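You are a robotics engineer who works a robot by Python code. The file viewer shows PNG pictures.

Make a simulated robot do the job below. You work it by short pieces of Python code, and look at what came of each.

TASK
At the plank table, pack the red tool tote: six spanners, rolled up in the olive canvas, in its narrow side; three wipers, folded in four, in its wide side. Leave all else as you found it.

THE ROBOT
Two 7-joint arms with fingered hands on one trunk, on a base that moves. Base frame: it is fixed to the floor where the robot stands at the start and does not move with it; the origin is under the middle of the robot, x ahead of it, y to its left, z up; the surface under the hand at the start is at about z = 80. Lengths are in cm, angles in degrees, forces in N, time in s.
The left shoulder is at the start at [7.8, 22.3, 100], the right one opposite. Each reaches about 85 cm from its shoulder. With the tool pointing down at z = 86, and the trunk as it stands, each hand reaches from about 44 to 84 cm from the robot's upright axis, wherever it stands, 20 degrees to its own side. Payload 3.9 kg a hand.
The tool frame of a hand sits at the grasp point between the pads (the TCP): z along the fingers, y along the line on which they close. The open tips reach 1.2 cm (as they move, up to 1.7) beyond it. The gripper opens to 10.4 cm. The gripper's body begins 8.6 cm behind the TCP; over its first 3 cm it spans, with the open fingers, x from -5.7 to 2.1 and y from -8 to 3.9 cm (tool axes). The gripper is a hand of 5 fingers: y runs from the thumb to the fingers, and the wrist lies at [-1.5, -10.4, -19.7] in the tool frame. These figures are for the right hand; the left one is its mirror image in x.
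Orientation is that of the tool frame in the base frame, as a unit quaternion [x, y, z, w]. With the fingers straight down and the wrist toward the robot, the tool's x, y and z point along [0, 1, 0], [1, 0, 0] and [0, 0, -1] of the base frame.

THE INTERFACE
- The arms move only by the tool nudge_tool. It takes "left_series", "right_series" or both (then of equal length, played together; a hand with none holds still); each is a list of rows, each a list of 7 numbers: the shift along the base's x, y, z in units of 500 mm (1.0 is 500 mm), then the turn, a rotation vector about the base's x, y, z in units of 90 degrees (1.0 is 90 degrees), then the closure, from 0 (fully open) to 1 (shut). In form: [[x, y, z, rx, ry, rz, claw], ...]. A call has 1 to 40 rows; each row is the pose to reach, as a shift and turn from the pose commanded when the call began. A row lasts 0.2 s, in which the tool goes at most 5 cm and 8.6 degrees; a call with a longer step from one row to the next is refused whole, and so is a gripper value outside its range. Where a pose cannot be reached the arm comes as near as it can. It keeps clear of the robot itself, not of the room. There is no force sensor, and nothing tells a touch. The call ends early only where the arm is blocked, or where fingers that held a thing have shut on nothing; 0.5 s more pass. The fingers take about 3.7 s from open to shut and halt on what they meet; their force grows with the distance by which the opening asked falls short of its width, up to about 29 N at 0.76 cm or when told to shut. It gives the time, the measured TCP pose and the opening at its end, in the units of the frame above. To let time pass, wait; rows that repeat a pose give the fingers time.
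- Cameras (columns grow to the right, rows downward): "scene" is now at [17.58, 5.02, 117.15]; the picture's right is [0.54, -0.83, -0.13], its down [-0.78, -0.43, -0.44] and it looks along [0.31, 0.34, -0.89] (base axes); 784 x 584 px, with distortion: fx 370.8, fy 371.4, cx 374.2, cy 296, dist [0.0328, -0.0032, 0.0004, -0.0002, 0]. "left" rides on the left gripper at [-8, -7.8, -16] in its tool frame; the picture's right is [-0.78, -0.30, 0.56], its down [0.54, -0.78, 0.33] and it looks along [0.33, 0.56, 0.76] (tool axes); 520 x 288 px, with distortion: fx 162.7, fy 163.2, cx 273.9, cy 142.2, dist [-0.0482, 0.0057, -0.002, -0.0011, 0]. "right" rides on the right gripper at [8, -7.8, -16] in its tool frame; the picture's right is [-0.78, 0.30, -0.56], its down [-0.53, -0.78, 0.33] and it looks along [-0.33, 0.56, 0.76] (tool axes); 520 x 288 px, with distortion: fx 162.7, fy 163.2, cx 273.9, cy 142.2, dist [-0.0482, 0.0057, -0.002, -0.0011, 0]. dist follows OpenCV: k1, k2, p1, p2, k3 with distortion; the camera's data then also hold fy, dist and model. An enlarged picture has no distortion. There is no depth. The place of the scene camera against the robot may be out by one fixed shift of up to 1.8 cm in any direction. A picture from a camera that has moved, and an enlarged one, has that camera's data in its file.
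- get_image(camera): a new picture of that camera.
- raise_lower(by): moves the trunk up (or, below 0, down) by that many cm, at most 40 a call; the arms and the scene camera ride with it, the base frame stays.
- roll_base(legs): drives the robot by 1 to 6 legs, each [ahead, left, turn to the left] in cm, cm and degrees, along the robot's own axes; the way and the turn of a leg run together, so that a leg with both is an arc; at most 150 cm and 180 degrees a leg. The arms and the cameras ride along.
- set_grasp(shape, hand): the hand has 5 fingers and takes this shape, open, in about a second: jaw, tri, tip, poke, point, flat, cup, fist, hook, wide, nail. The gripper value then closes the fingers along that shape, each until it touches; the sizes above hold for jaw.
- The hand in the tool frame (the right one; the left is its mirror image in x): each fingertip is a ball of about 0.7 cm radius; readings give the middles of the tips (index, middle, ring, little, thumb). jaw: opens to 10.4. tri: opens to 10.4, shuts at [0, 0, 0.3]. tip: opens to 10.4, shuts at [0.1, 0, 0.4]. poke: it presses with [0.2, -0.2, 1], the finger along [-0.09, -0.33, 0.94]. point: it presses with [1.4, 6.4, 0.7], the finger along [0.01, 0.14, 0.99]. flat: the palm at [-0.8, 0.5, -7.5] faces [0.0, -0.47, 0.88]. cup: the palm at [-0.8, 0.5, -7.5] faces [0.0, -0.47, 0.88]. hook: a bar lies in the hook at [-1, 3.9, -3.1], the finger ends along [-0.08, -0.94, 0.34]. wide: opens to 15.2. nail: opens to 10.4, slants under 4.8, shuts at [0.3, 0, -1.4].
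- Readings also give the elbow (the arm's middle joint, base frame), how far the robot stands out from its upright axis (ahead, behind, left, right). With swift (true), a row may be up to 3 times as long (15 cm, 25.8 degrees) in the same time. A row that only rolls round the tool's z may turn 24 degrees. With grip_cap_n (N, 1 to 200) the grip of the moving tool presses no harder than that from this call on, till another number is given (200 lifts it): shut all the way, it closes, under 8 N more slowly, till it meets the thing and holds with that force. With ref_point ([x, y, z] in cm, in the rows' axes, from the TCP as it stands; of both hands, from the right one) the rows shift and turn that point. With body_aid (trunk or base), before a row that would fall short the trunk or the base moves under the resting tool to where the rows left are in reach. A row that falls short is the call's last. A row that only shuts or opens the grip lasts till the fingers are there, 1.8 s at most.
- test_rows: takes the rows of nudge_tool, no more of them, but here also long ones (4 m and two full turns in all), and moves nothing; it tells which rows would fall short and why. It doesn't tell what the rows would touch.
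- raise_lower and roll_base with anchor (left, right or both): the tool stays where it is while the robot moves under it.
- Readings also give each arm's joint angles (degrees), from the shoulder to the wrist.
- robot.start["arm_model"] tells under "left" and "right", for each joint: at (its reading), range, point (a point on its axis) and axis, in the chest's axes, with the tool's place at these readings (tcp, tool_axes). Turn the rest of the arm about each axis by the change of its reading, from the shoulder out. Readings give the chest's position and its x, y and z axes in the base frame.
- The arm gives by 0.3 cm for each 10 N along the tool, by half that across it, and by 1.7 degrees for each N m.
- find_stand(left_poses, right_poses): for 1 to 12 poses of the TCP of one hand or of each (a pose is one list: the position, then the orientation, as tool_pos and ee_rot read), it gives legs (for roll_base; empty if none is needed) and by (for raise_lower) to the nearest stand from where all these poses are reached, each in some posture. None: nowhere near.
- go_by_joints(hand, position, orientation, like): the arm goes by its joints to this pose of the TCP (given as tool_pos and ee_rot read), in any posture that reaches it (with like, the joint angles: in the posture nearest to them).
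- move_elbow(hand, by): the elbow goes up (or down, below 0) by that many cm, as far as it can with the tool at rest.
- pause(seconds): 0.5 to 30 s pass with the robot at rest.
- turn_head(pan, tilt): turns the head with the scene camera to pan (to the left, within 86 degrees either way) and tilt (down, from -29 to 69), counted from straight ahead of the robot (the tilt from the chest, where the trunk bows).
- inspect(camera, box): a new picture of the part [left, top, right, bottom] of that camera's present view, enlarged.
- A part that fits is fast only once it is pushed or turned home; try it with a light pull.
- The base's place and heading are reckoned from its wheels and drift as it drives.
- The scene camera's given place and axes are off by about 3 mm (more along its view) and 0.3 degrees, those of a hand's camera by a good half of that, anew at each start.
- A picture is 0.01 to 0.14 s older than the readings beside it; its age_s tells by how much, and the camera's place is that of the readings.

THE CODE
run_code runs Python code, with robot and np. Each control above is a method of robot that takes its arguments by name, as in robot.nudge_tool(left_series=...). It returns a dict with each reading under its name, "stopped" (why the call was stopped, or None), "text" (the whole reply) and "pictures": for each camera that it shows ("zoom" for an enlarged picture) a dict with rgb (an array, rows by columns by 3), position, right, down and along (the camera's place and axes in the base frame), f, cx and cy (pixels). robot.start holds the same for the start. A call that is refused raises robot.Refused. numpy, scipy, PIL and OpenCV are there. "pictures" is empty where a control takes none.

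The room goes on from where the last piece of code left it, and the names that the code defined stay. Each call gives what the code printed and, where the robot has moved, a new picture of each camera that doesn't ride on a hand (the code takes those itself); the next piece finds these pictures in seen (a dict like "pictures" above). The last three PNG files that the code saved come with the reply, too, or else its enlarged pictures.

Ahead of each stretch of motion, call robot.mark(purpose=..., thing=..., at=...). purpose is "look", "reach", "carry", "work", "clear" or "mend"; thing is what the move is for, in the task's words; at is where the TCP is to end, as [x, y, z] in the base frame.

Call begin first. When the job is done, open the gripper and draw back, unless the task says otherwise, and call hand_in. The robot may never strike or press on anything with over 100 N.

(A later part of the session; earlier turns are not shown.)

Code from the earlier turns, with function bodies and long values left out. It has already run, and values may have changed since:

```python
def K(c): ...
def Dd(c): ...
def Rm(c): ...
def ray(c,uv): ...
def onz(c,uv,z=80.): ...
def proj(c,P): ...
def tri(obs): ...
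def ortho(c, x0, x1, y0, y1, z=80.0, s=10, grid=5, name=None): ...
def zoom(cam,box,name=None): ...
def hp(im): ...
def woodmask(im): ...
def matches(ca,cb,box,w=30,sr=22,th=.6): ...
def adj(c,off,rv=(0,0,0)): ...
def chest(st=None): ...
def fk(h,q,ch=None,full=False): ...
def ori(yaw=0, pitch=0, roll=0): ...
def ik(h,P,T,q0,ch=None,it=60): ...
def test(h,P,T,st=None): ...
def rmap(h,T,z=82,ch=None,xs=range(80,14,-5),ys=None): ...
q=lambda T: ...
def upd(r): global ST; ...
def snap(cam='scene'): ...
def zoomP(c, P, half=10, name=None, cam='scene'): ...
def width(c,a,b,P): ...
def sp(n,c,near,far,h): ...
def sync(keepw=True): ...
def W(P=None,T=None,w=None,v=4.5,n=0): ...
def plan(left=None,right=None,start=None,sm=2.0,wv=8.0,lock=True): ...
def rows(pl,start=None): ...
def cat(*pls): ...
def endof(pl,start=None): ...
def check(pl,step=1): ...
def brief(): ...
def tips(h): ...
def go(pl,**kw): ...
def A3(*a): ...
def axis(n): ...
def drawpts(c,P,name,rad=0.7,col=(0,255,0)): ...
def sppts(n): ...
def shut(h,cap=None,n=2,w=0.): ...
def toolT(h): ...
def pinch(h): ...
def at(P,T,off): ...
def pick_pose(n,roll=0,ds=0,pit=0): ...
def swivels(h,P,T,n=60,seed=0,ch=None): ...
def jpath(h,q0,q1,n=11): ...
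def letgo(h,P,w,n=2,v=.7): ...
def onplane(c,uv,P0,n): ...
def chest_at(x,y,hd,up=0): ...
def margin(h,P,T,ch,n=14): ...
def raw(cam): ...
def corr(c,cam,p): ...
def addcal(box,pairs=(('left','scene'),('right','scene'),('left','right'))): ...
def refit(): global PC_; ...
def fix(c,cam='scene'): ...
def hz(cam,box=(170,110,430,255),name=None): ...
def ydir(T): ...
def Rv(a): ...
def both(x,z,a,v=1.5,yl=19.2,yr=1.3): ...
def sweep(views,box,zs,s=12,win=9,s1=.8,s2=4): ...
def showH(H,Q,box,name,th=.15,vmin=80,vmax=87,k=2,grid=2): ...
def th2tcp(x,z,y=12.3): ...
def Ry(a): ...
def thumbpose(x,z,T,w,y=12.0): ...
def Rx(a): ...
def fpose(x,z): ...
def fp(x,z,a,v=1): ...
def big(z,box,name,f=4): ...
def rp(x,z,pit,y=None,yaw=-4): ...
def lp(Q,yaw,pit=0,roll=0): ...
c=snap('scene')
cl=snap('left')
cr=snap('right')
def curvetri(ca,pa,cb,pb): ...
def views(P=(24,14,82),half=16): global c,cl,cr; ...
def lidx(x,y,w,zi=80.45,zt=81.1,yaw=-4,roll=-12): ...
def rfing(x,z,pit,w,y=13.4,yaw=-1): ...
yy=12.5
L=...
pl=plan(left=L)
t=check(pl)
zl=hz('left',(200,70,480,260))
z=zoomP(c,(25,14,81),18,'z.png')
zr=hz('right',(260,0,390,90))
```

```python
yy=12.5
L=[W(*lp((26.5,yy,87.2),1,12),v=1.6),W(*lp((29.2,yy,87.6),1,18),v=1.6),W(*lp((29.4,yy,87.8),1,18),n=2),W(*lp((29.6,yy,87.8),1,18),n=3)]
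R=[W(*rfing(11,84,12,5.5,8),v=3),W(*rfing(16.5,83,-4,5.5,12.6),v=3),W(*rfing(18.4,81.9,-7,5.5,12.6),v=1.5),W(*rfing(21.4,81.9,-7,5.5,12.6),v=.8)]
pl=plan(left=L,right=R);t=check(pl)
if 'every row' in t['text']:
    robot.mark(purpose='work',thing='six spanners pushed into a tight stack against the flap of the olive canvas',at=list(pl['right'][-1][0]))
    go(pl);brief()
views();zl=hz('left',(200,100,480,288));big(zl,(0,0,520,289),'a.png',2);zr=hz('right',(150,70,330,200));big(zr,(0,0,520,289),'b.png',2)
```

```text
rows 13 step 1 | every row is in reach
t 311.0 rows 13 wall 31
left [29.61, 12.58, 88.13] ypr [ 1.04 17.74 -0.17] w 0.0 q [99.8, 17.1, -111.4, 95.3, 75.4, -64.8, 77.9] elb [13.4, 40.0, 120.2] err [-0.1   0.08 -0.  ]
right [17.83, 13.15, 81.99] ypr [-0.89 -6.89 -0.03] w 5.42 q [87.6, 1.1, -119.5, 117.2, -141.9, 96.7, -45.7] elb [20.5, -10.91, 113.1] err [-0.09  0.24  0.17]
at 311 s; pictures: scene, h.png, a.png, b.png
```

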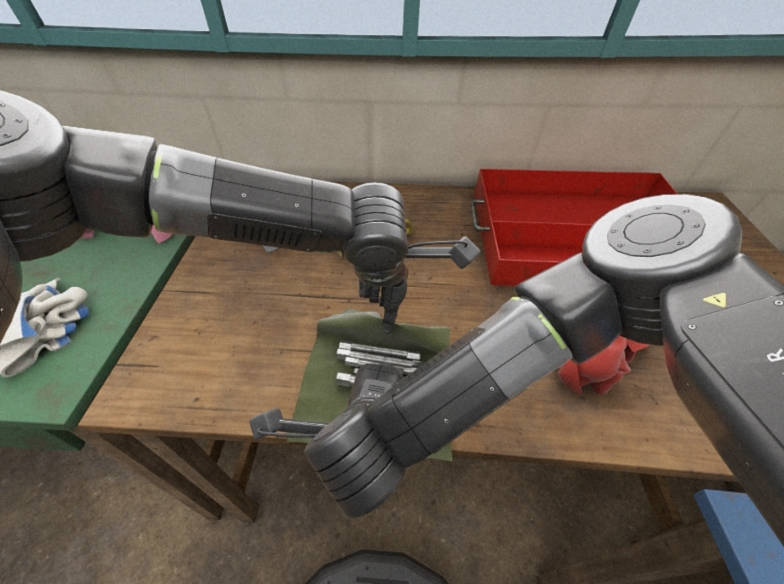

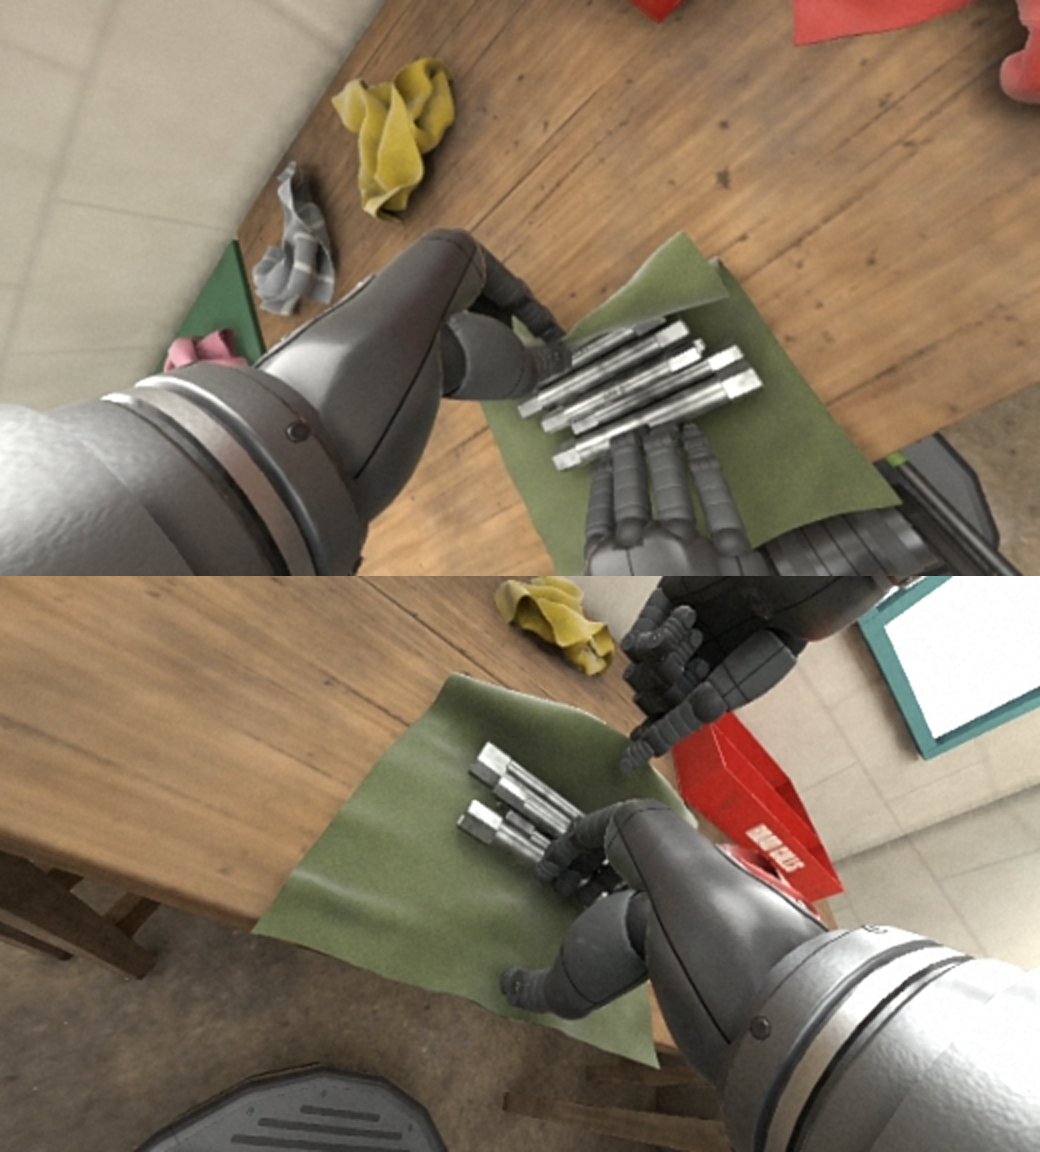

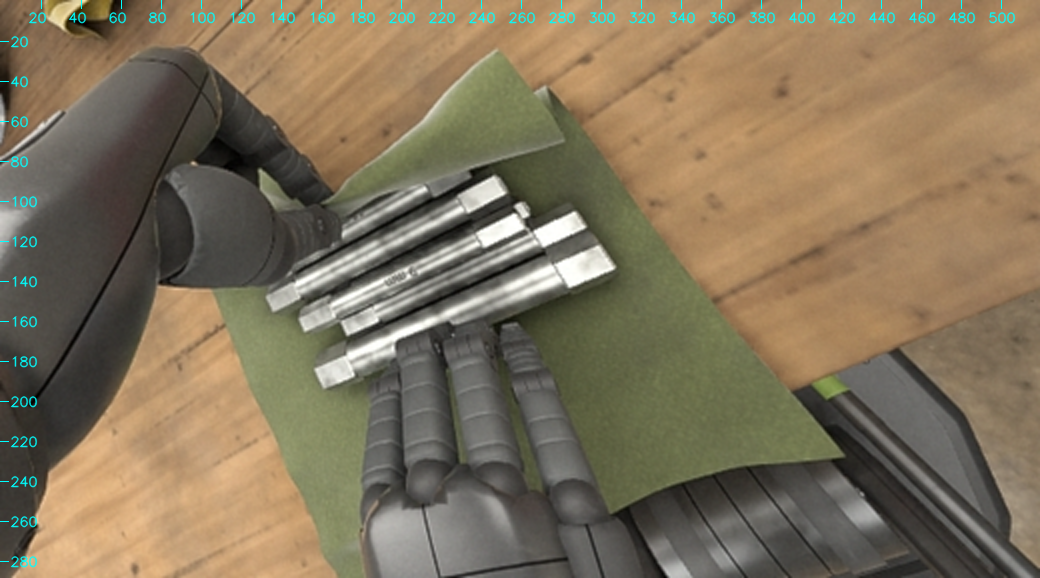

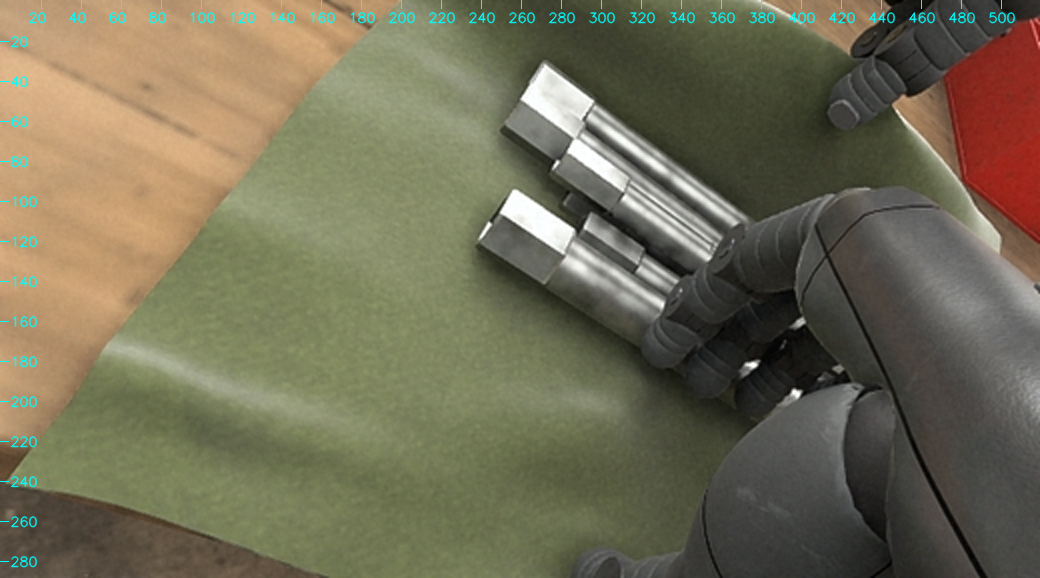

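```python
z=zoomP(c,(28,17,83),11,'z.png')
ortho(cl,8,36,-2,28,81.2,28,2,'b.png')
print('nearL',onz(zr,(3,243),80.1),'nearR',onz(zl,(421,228),80.0))
print('E',tri([(zl,(160,186)),(zr,(246,109))]),'C',tri([(zl,(135,151)),(zr,(257,53))]))
```

```text
nearL [11.48 24.71 80.1 ] nearR [12.38  0.96 80.  ]
E (array([22.37, 19.96, 81.22]), [0.10749818962715696, 0.10749818962714729]) C (array([26.98, 21.15, 81.25]), [0.12394959207255415, 0.12394959207254666])
at 311 s; pictures: z.png, b.png
```

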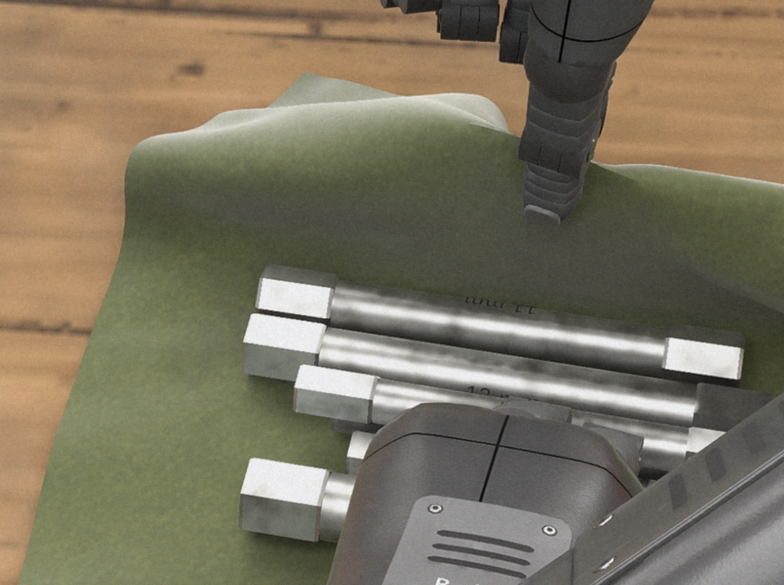

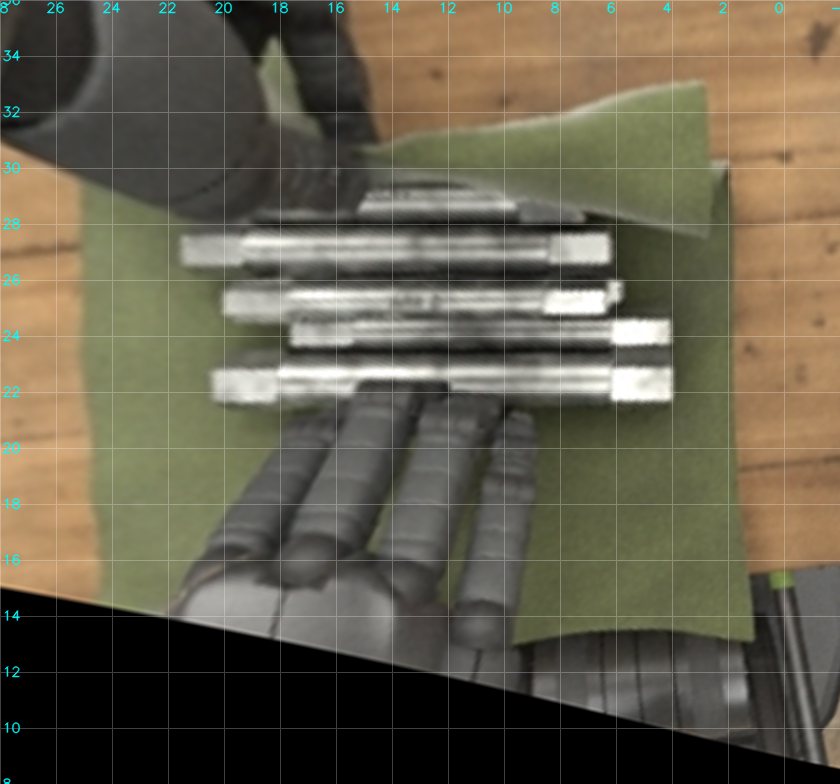

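```python
L=[W(*lp((29.6,yy,89.6),1,18),v=.6),W(*lp((28.6,yy,89.8),1,18),v=.6)]
pl=plan(left=L)
robot.mark(purpose='work',thing='olive canvas: lift the far flap so that the spanners stack',at=list(pl['left'][-1][0]))
go(pl);brief()
views();z=zoomP(c,(28,17,83),11,'z.png');zr=hz('right',(150,60,330,190));big(zr,(0,0,520,289),'b.png',2)
```

```text
t 312.7 rows 7 wall 22
left [28.68, 12.54, 90.18] ypr [ 1.04 17.74 -0.17] w 0.0 q [101.8, 18.2, -109.9, 98.3, 76.7, -66.9, 78.7] elb [13.1, 40.5, 121.3] err [-0.03  0.04  0.05]
right [17.82, 13.15, 81.99] ypr [-0.89 -6.89 -0.03] w 5.5 q [87.6, 1.1, -119.5, 117.2, -141.9, 96.7, -45.7] elb [20.5, -10.91, 113.1] err [-0.1   0.24  0.17]
at 313 s; pictures: scene, h.png, z.png, b.png
```

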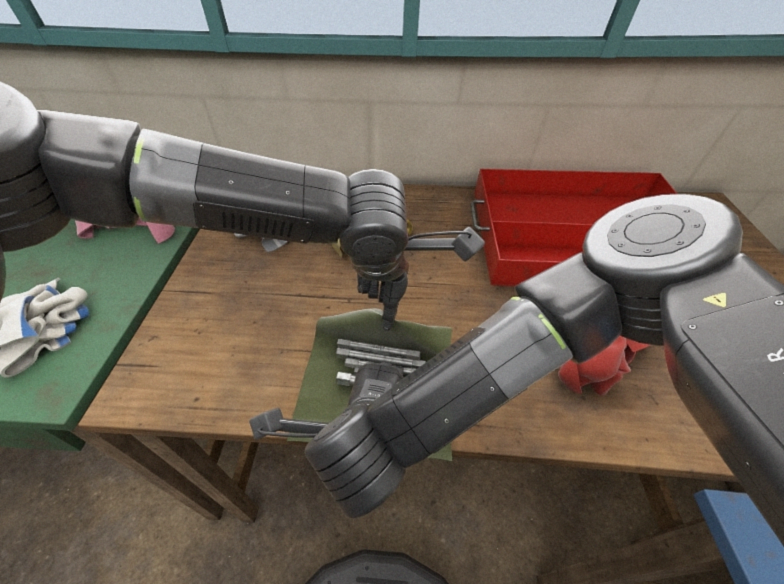

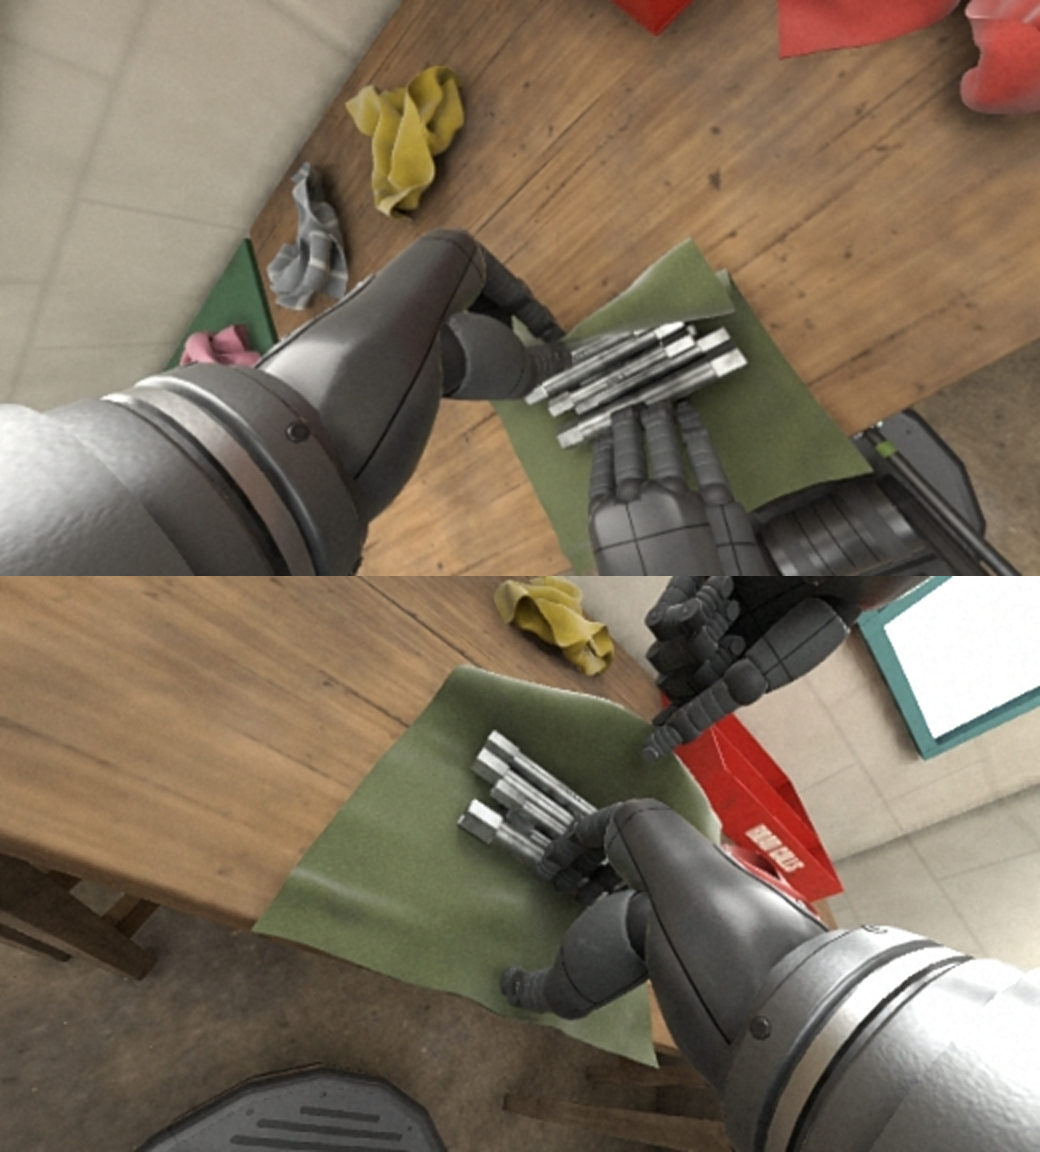

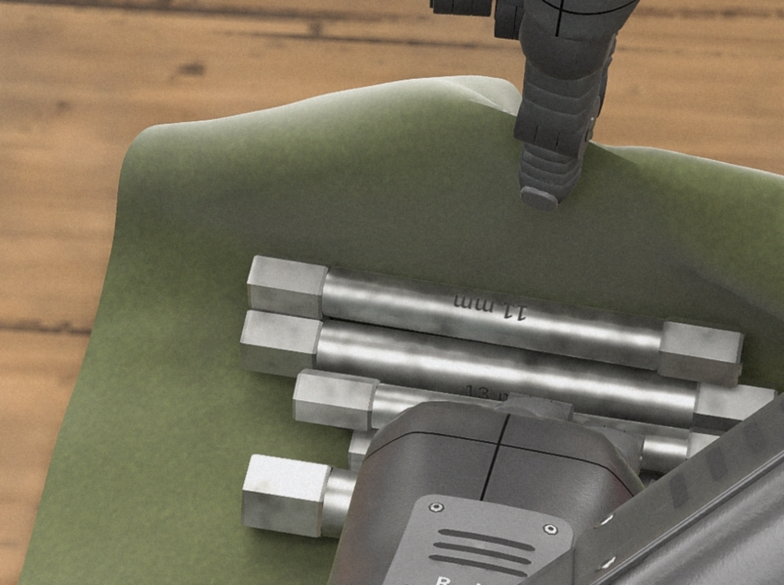

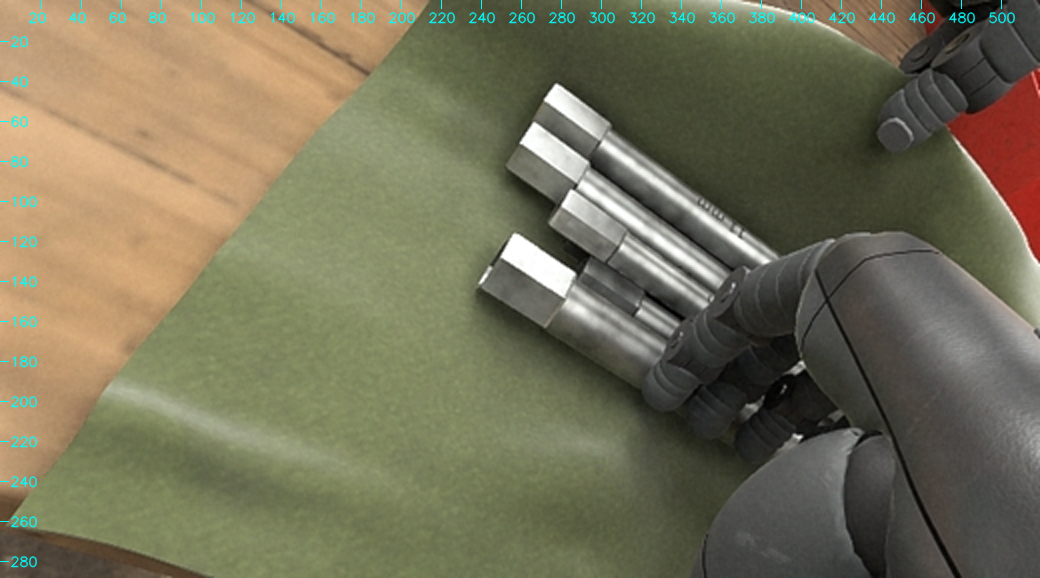

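```python
zl=hz('left',(240,140,400,240));big(zl,(0,0,520,289),'a.png',2)
for nm,a,b in [('A',(250,285),(271,53)),('C',(243,341),(259,73)),('D',(295,396),(280,104)),('E',(245,492),(246,131))]: print(nm,tri([(z,a),(zr,b)]))
```

```text
A (array([27.78, 21.15, 82.69]), [0.03775823579149441, 0.03775823579149616])
C (array([26.43, 21.07, 81.89]), [0.02767874151296978, 0.027678741512960226])
D (array([24.67, 19.09, 82.38]), [0.03417701749616559, 0.0341770174961768])
E (array([22.06, 19.92, 81.5 ]), [0.0018477680993485707, 0.0018477680993559068])
at 313 s; pictures: a.png
```

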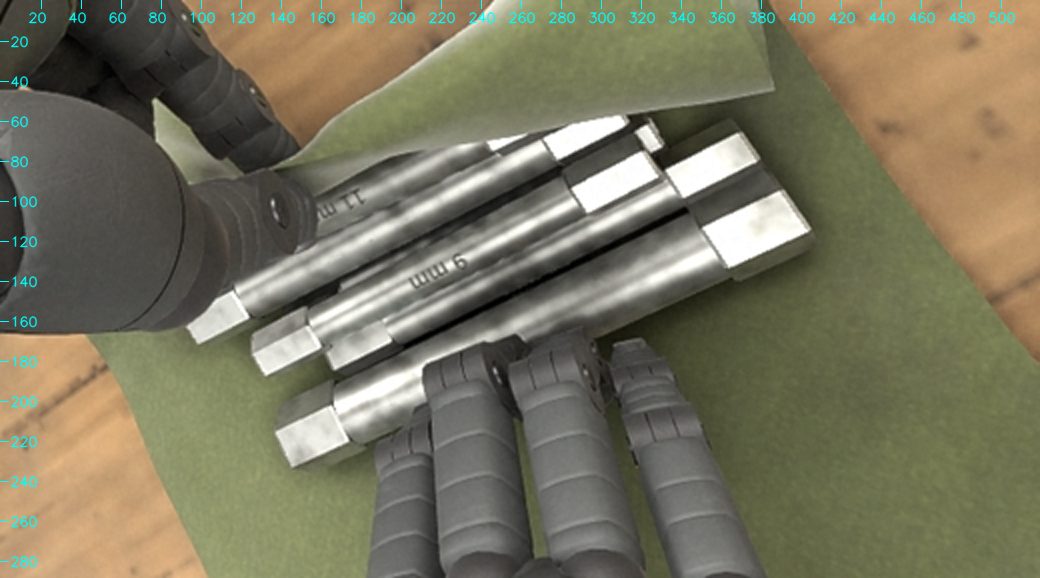

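```python
L=[W(*lp((27.6,yy,90.9),1,20),v=.6),W(*lp((26.3,yy,90.7),1,24),v=.6)]
R=[W(*rfing(21.2,82.0,-12,4.2,12.6),w=4.2),W(*rfing(21.2,82.05,-16,3.2,12.6),w=3.2)]
pl=plan(left=L,right=R);t=check(pl)
if 'every row' in t['text']:
    robot.mark(purpose='work',thing='olive canvas: lean the far flap over so that the spanners stack',at=list(pl['left'][-1][0]))
    go(pl);brief()
views();z=zoomP(c,(27,17,83),11,'z.png');zr=hz('right',(150,70,330,200));big(zr,(0,0,520,289),'b.png',2)
```

```text
rows 7 step 1 | every row is in reach
t 314.5 rows 7 wall 31
left [26.4, 12.59, 91.15] ypr [ 1.07 24.08 -0.02] w 0.0 q [101.9, 18.7, -107.9, 98.0, 84.1, -70.3, 75.0] elb [12.9, 40.8, 121.5] err [-0.04  0.09  0.13]
right [18.76, 13.12, 81.96] ypr [ -1.07 -15.85   0.07] w 3.17 q [85.2, -1.6, -122.9, 116.4, -149.6, 103.7, -42.7] elb [19.99, -9.5, 111.7] err [-0.12  0.23  0.21]
at 315 s; pictures: scene, h.png, z.png, b.png
```

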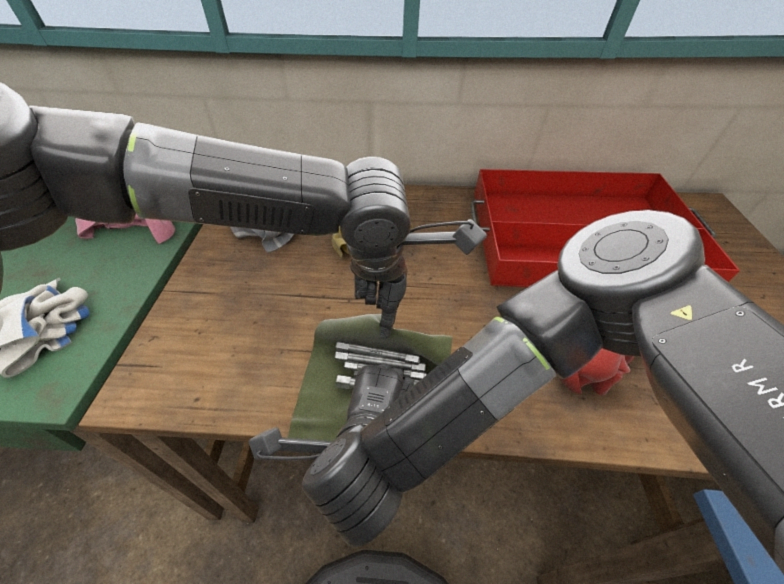

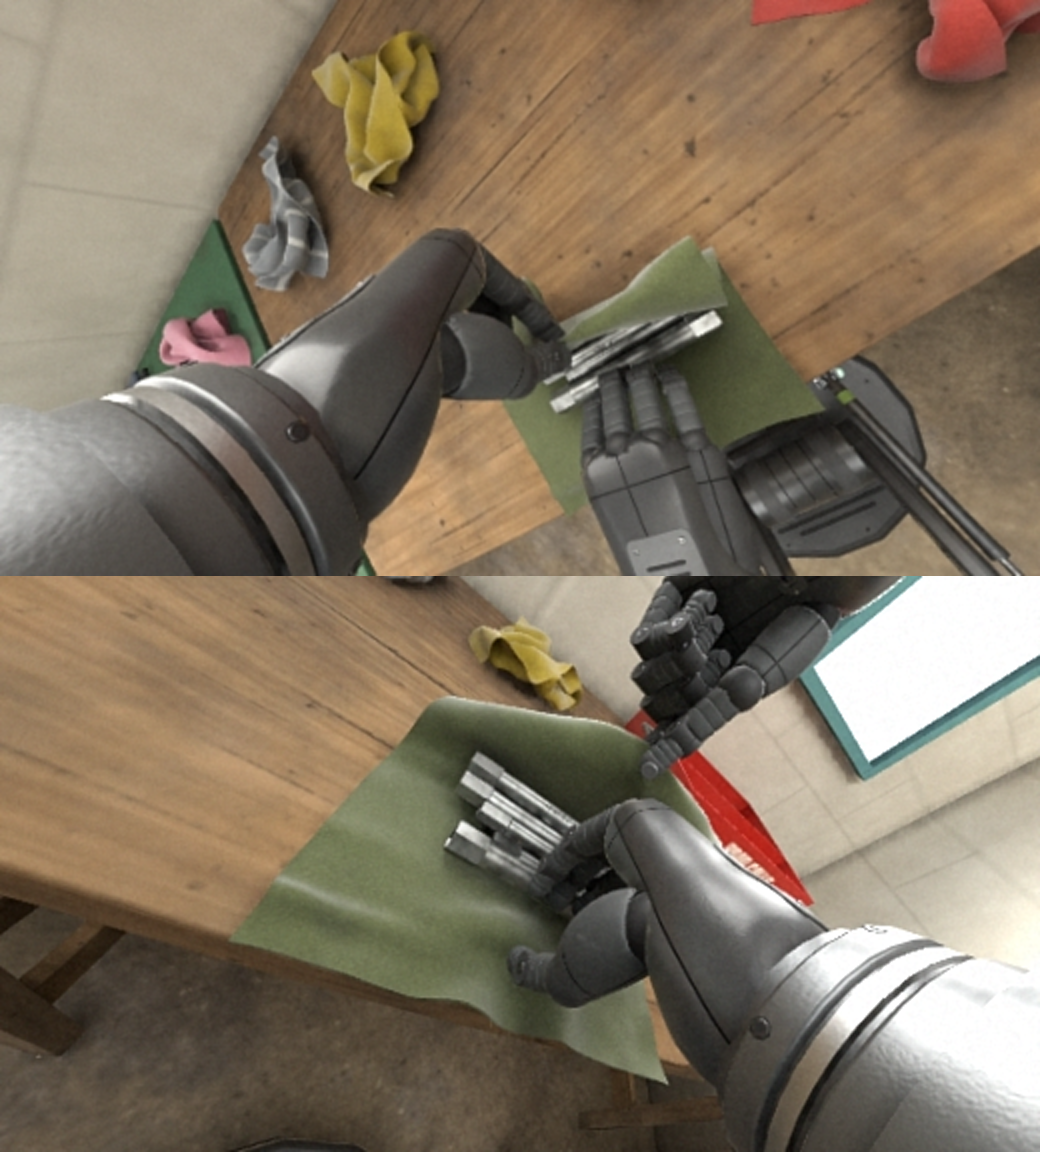

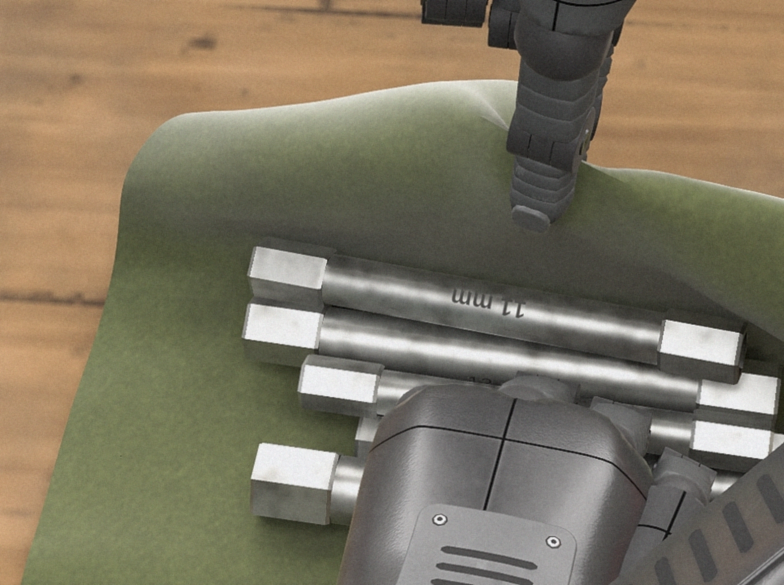

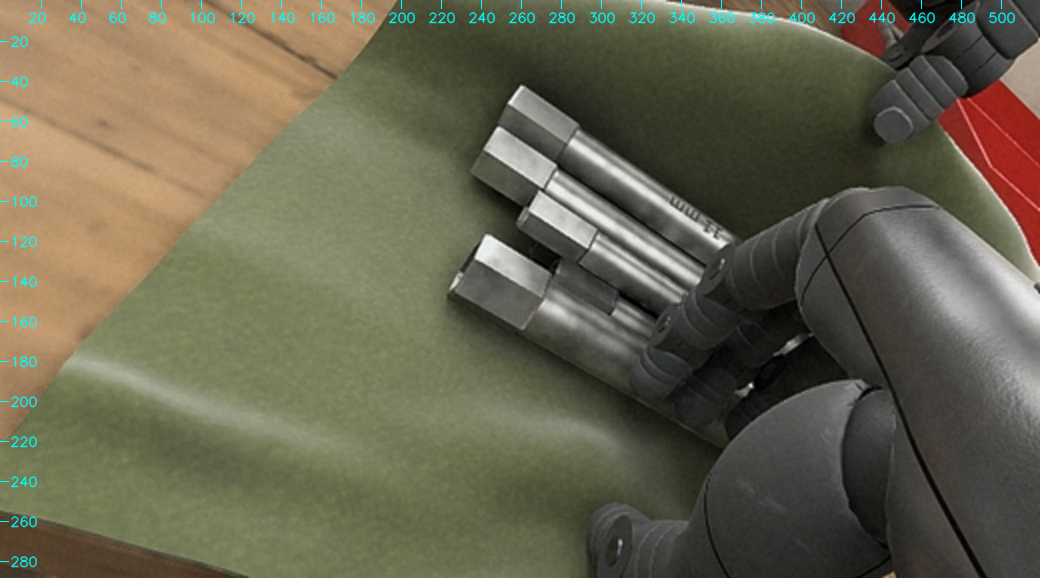

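```python
for nm,a,b in [('A',(250,274),(255,53)),('C',(246,334),(242,74)),('D',(301,383),(263,106)),('E',(252,478),(232,132))]: print(nm,tri([(z,a),(zr,b)]))
print(onz(cr,(115,182),80.1),onz(cr,(333.5,253.5),80),onz(cl,(412,207),80))
print(np.round(tips('right'),2))
```

```text
A (array([26.87, 21.17, 83.14]), [0.053657090820085754, 0.053657090820092825])
C (array([25.55, 21.07, 82.16]), [0.006143365756662428, 0.006143365756668271])
D (array([24.34, 19.12, 82.01]), [0.07561574911327254, 0.07561574911326811])
E (array([21.59, 19.88, 81.39]), [0.039800868054897985, 0.03980086805489415])
[11.98 24.86 80.1 ] [13.52 -0.14 80.  ] [12.22  1.28 80.  ]
[[21.01 13.58 82.14]
 [20.95 12.04 82.12]
 [20.98 10.2  82.61]
 [20.9   8.89 83.86]
 [16.55 13.16 81.05]]
at 315 s; pictures: none, as the robot has not moved
```

```python
def rthumb(x,zt,zf,w,y=13.15,yaw=-1):
    pit=-np.degrees(np.arcsin((zf-zt)/(w+1.45)));T=ori(yaw,pit);return at((x,y,zt),T,(0,-w/2-.75,.25)),T
ws=np.linspace(3.2,6.0,6)[1:]
R=[W(*rthumb(16.6,80.5,81.75,3.2),w=3.2,n=1)]+[W(*rthumb(16.6,80.5,81.75,w_),w=w_,n=1.2) for w_ in ws]
L=[W(n=1)]+[W(*lp((26.3+2.0*f,yy,90.7-1.8*f),1,24),n=1.2) for f in np.linspace(0,1,6)[1:]]
pl=plan(left=L,right=R);t=check(pl)
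if 'every row' in t['text']:
    robot.mark(purpose='work',thing='six spanners pushed into a tight stack in the olive canvas',at=list(pl['right'][-1][0]))
    go(pl);brief()
views();z=zoomP(c,(28,17,83),11,'z.png');zr=hz('right',(150,60,330,190));big(zr,(0,0,520,289),'b.png',2)
```

```text
rows 9 step 1 | every row is in reach
t 317.3 rows 9 wall 25
left [28.43, 12.55, 89.32] ypr [ 1.07 24.08 -0.02] w 0.0 q [99.8, 16.9, -109.4, 92.5, 83.8, -68.1, 72.0] elb [13.4, 39.8, 120.5] err [-0.01  0.05  0.1 ]
right [20.44, 13.25, 81.92] ypr [ -1.04 -10.22  -0.23] w 6.83 q [86.9, 1.9, -120.2, 114.1, -145.6, 96.1, -47.8] elb [20.4, -11.4, 112.9] err [0.19 0.16 0.54]
at 318 s; pictures: scene, h.png, z.png, b.png
```

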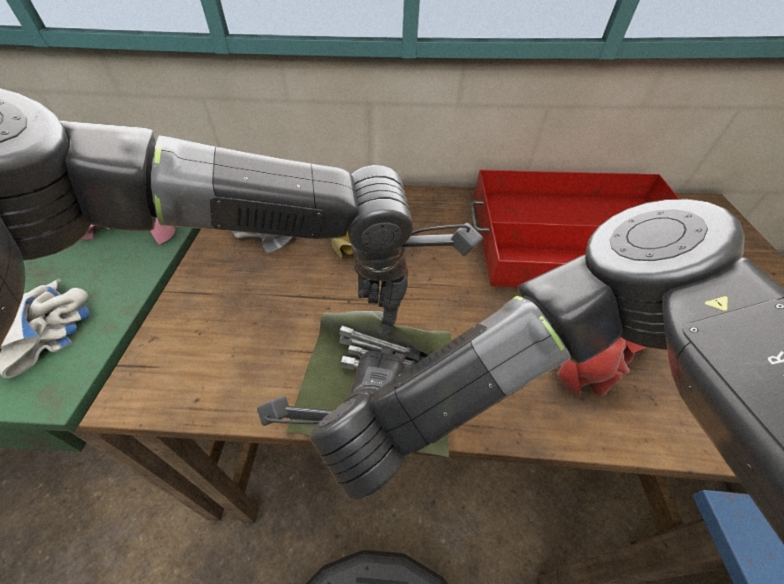

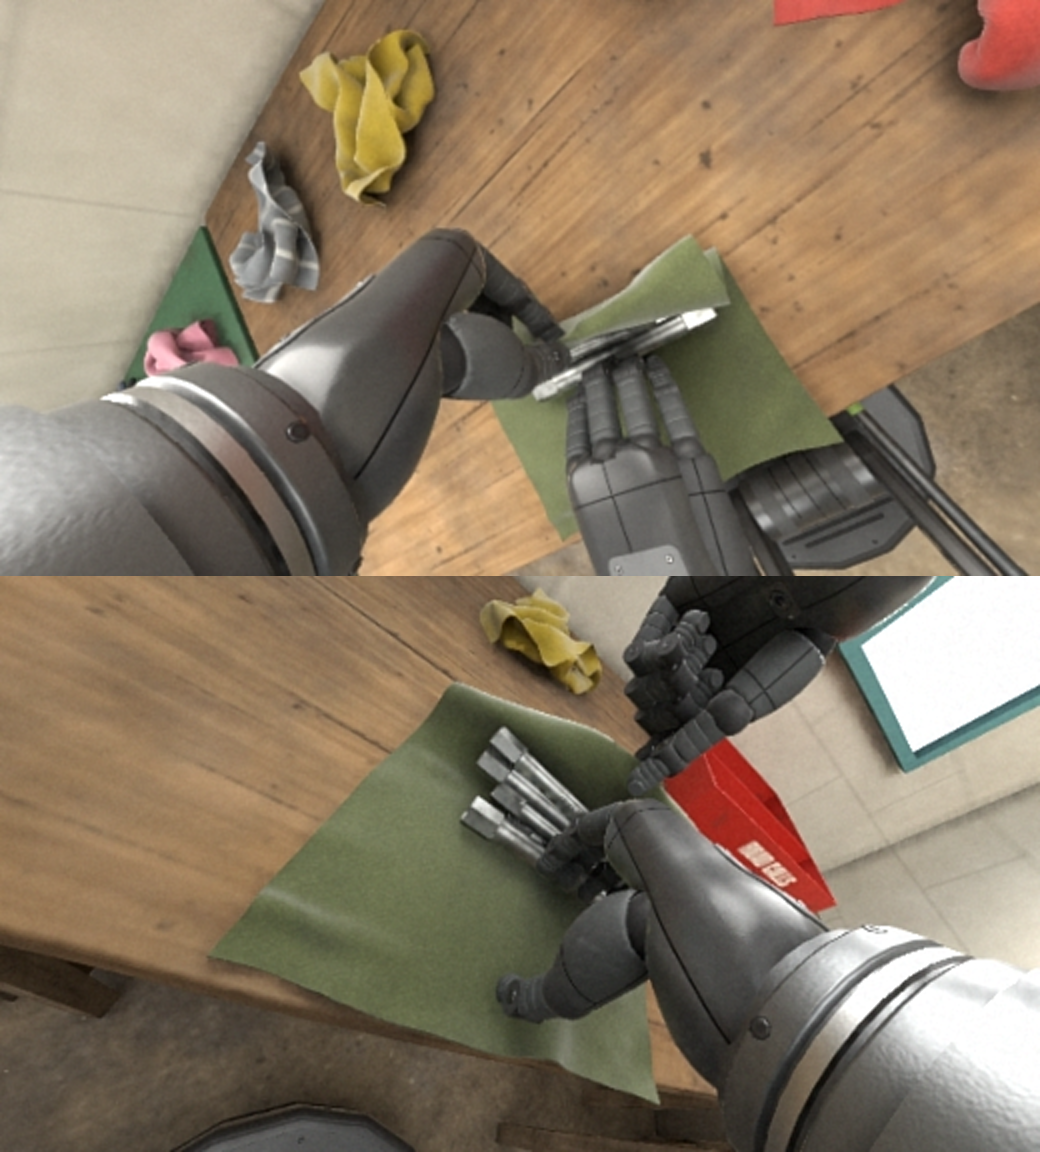

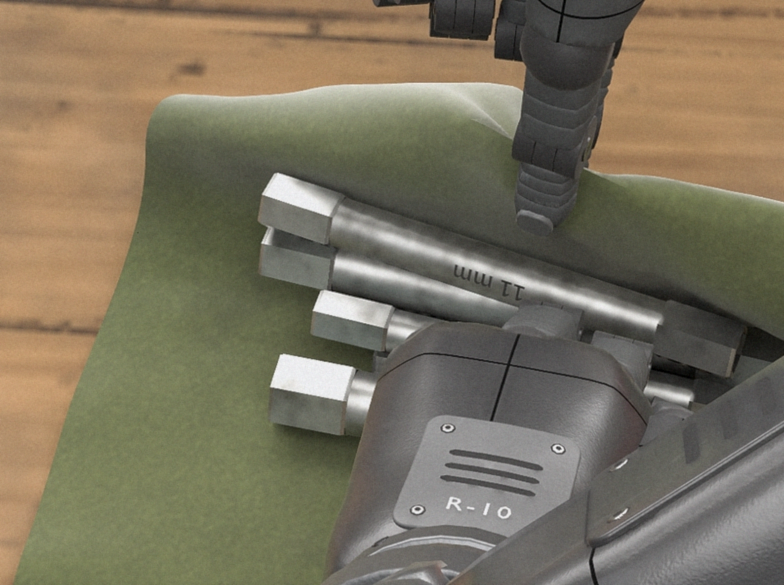

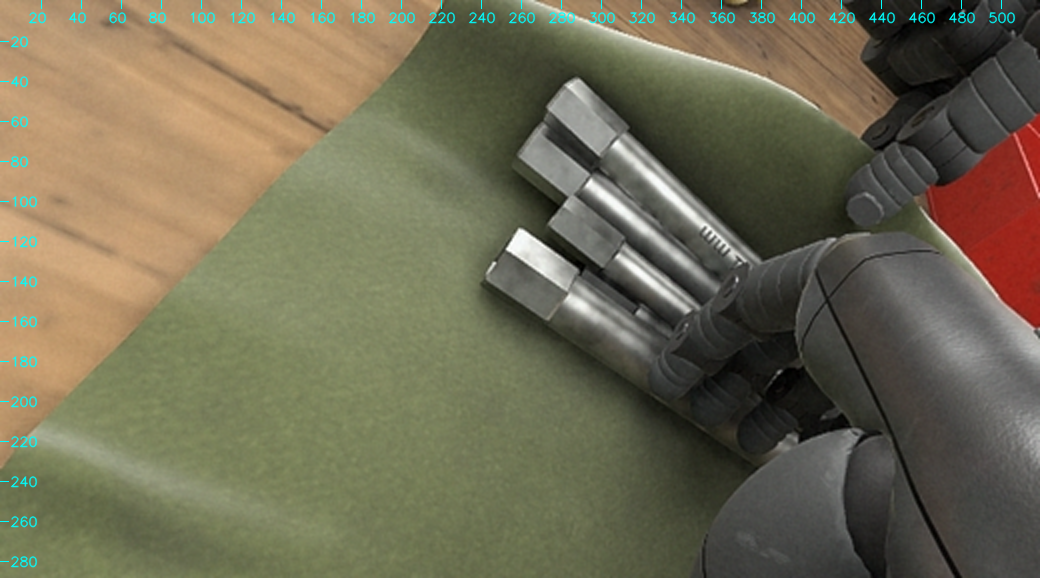

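```python
for nm,a,b in [('A',(264,198),(279,48)),('C',(262,250),(264,73)),('D',(314,313),(280,106)),('E',(272,388),(249,128))]: print(nm,tri([(z,a),(zr,b)]))
print(onz(cr,(105.5,190),80.1),onz(cl,(422,221),80))
print(np.round(tips('right'),2))
zl=hz('left',(250,110,400,215));big(zl,(0,0,520,289),'a.png',2)
ortho(cl,8,36,-2,28,81.2,28,2,'b.png');
print([np.round(onz(z,(740,350),zz),1) for zz in (82.5,83.5)])
```

```text
A (array([29.62, 21.04, 84.35]), [0.07147252733831119, 0.07147252733830453])
C (array([28.89, 20.99, 82.77]), [0.12890285476513508, 0.1289028547651523])
D (array([27.17, 19.12, 82.69]), [0.04180722933133858, 0.04180722933134369])
E (array([25.27, 19.94, 81.52]), [0.03437914591039116, 0.03437914591039992])
[12.92 25.24 80.1 ] [12.93  1.34 80.  ]
[[24.41 13.74 82.21]
 [24.47 12.01 82.28]
 [24.14 10.47 82.7 ]
 [24.    9.   83.82]
 [16.49 13.3  80.9 ]]
[array([28.3,  7.3, 82.5]), array([27.7,  7.3, 83.5])]
at 318 s; pictures: a.png, b.png
```

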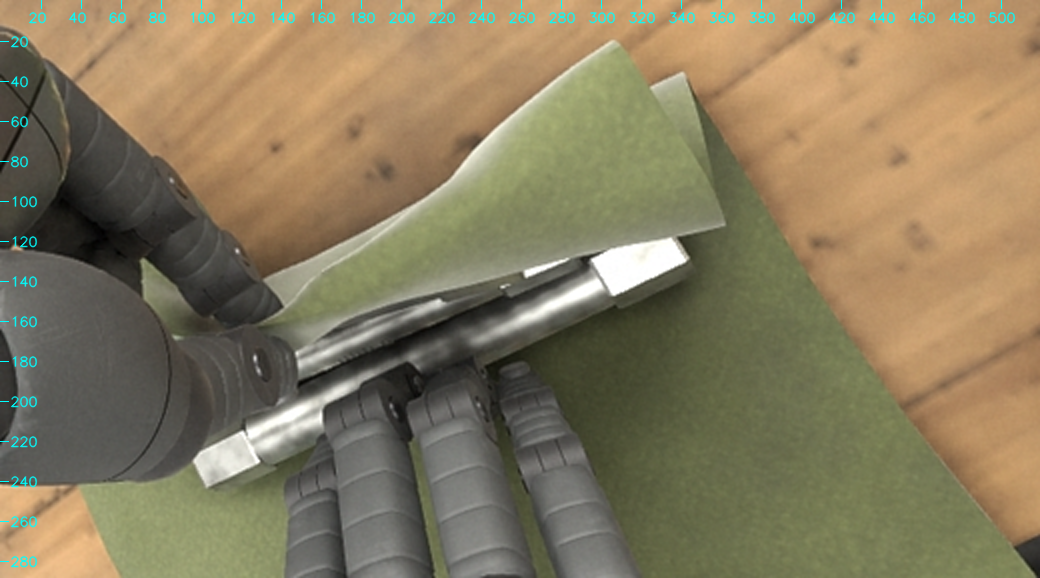

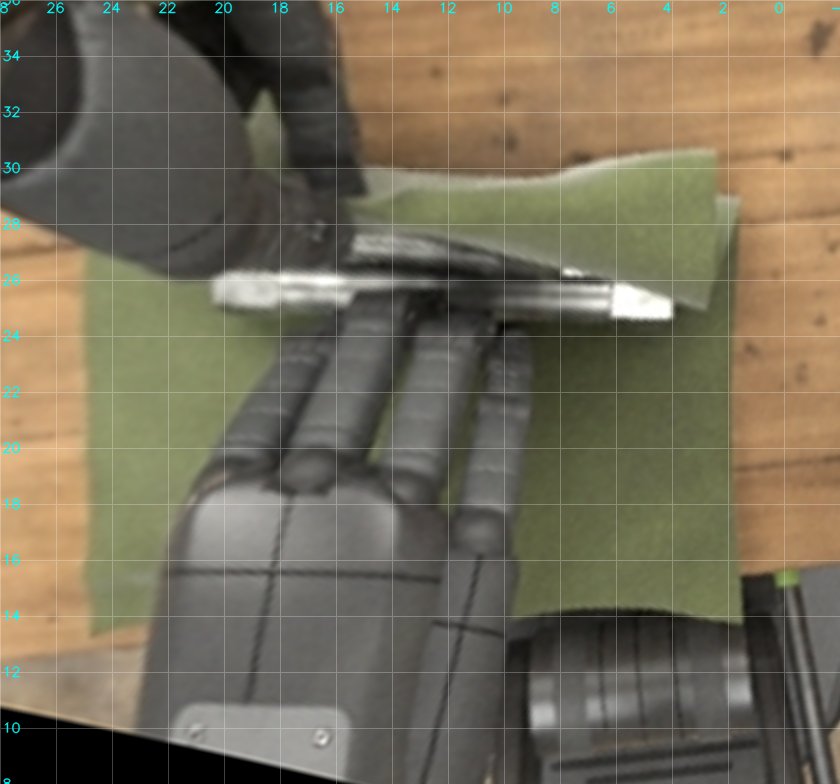

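```python
R=[W(*rthumb(15.6,82.2,83.4,6.0),v=1.5),W(A3(11,6,87),ori(0,8),v=3.5),W(A3(8,1,88),ori(0,15),v=3)]
L=[W(*lp((27.3,yy,88.9),1,24),v=.8),W(*lp((25.0,yy,87.3),1,16),v=.9),W(*lp((24.0,yy,85.5),1,8),v=.8)]
pl=plan(left=L,right=R);t=check(pl)
if 'every row' in t['text']:
    robot.mark(purpose='work',thing='olive canvas: lay the far flap over the six spanners',at=list(pl['left'][-1][0]))
    go(pl);brief()
views();z=zoomP(c,(26,12,83),14,'z.png');zl=hz('left',(220,80,440,240));big(zl,(0,0,520,289),'a.png',2)
```

```text
rows 10 step 1 | right hand would fall short: row 9, 10 (row 9: joint 4 at its end (1 is at the shoulder); short by 0.8 cm and 1.0 degrees; the last pose is in reach with the trunk moved by 5.0 cm; with body_aid the robot looks for a place from which the rows are in reach)
at 318 s; pictures: scene, h.png, z.png, a.png
```

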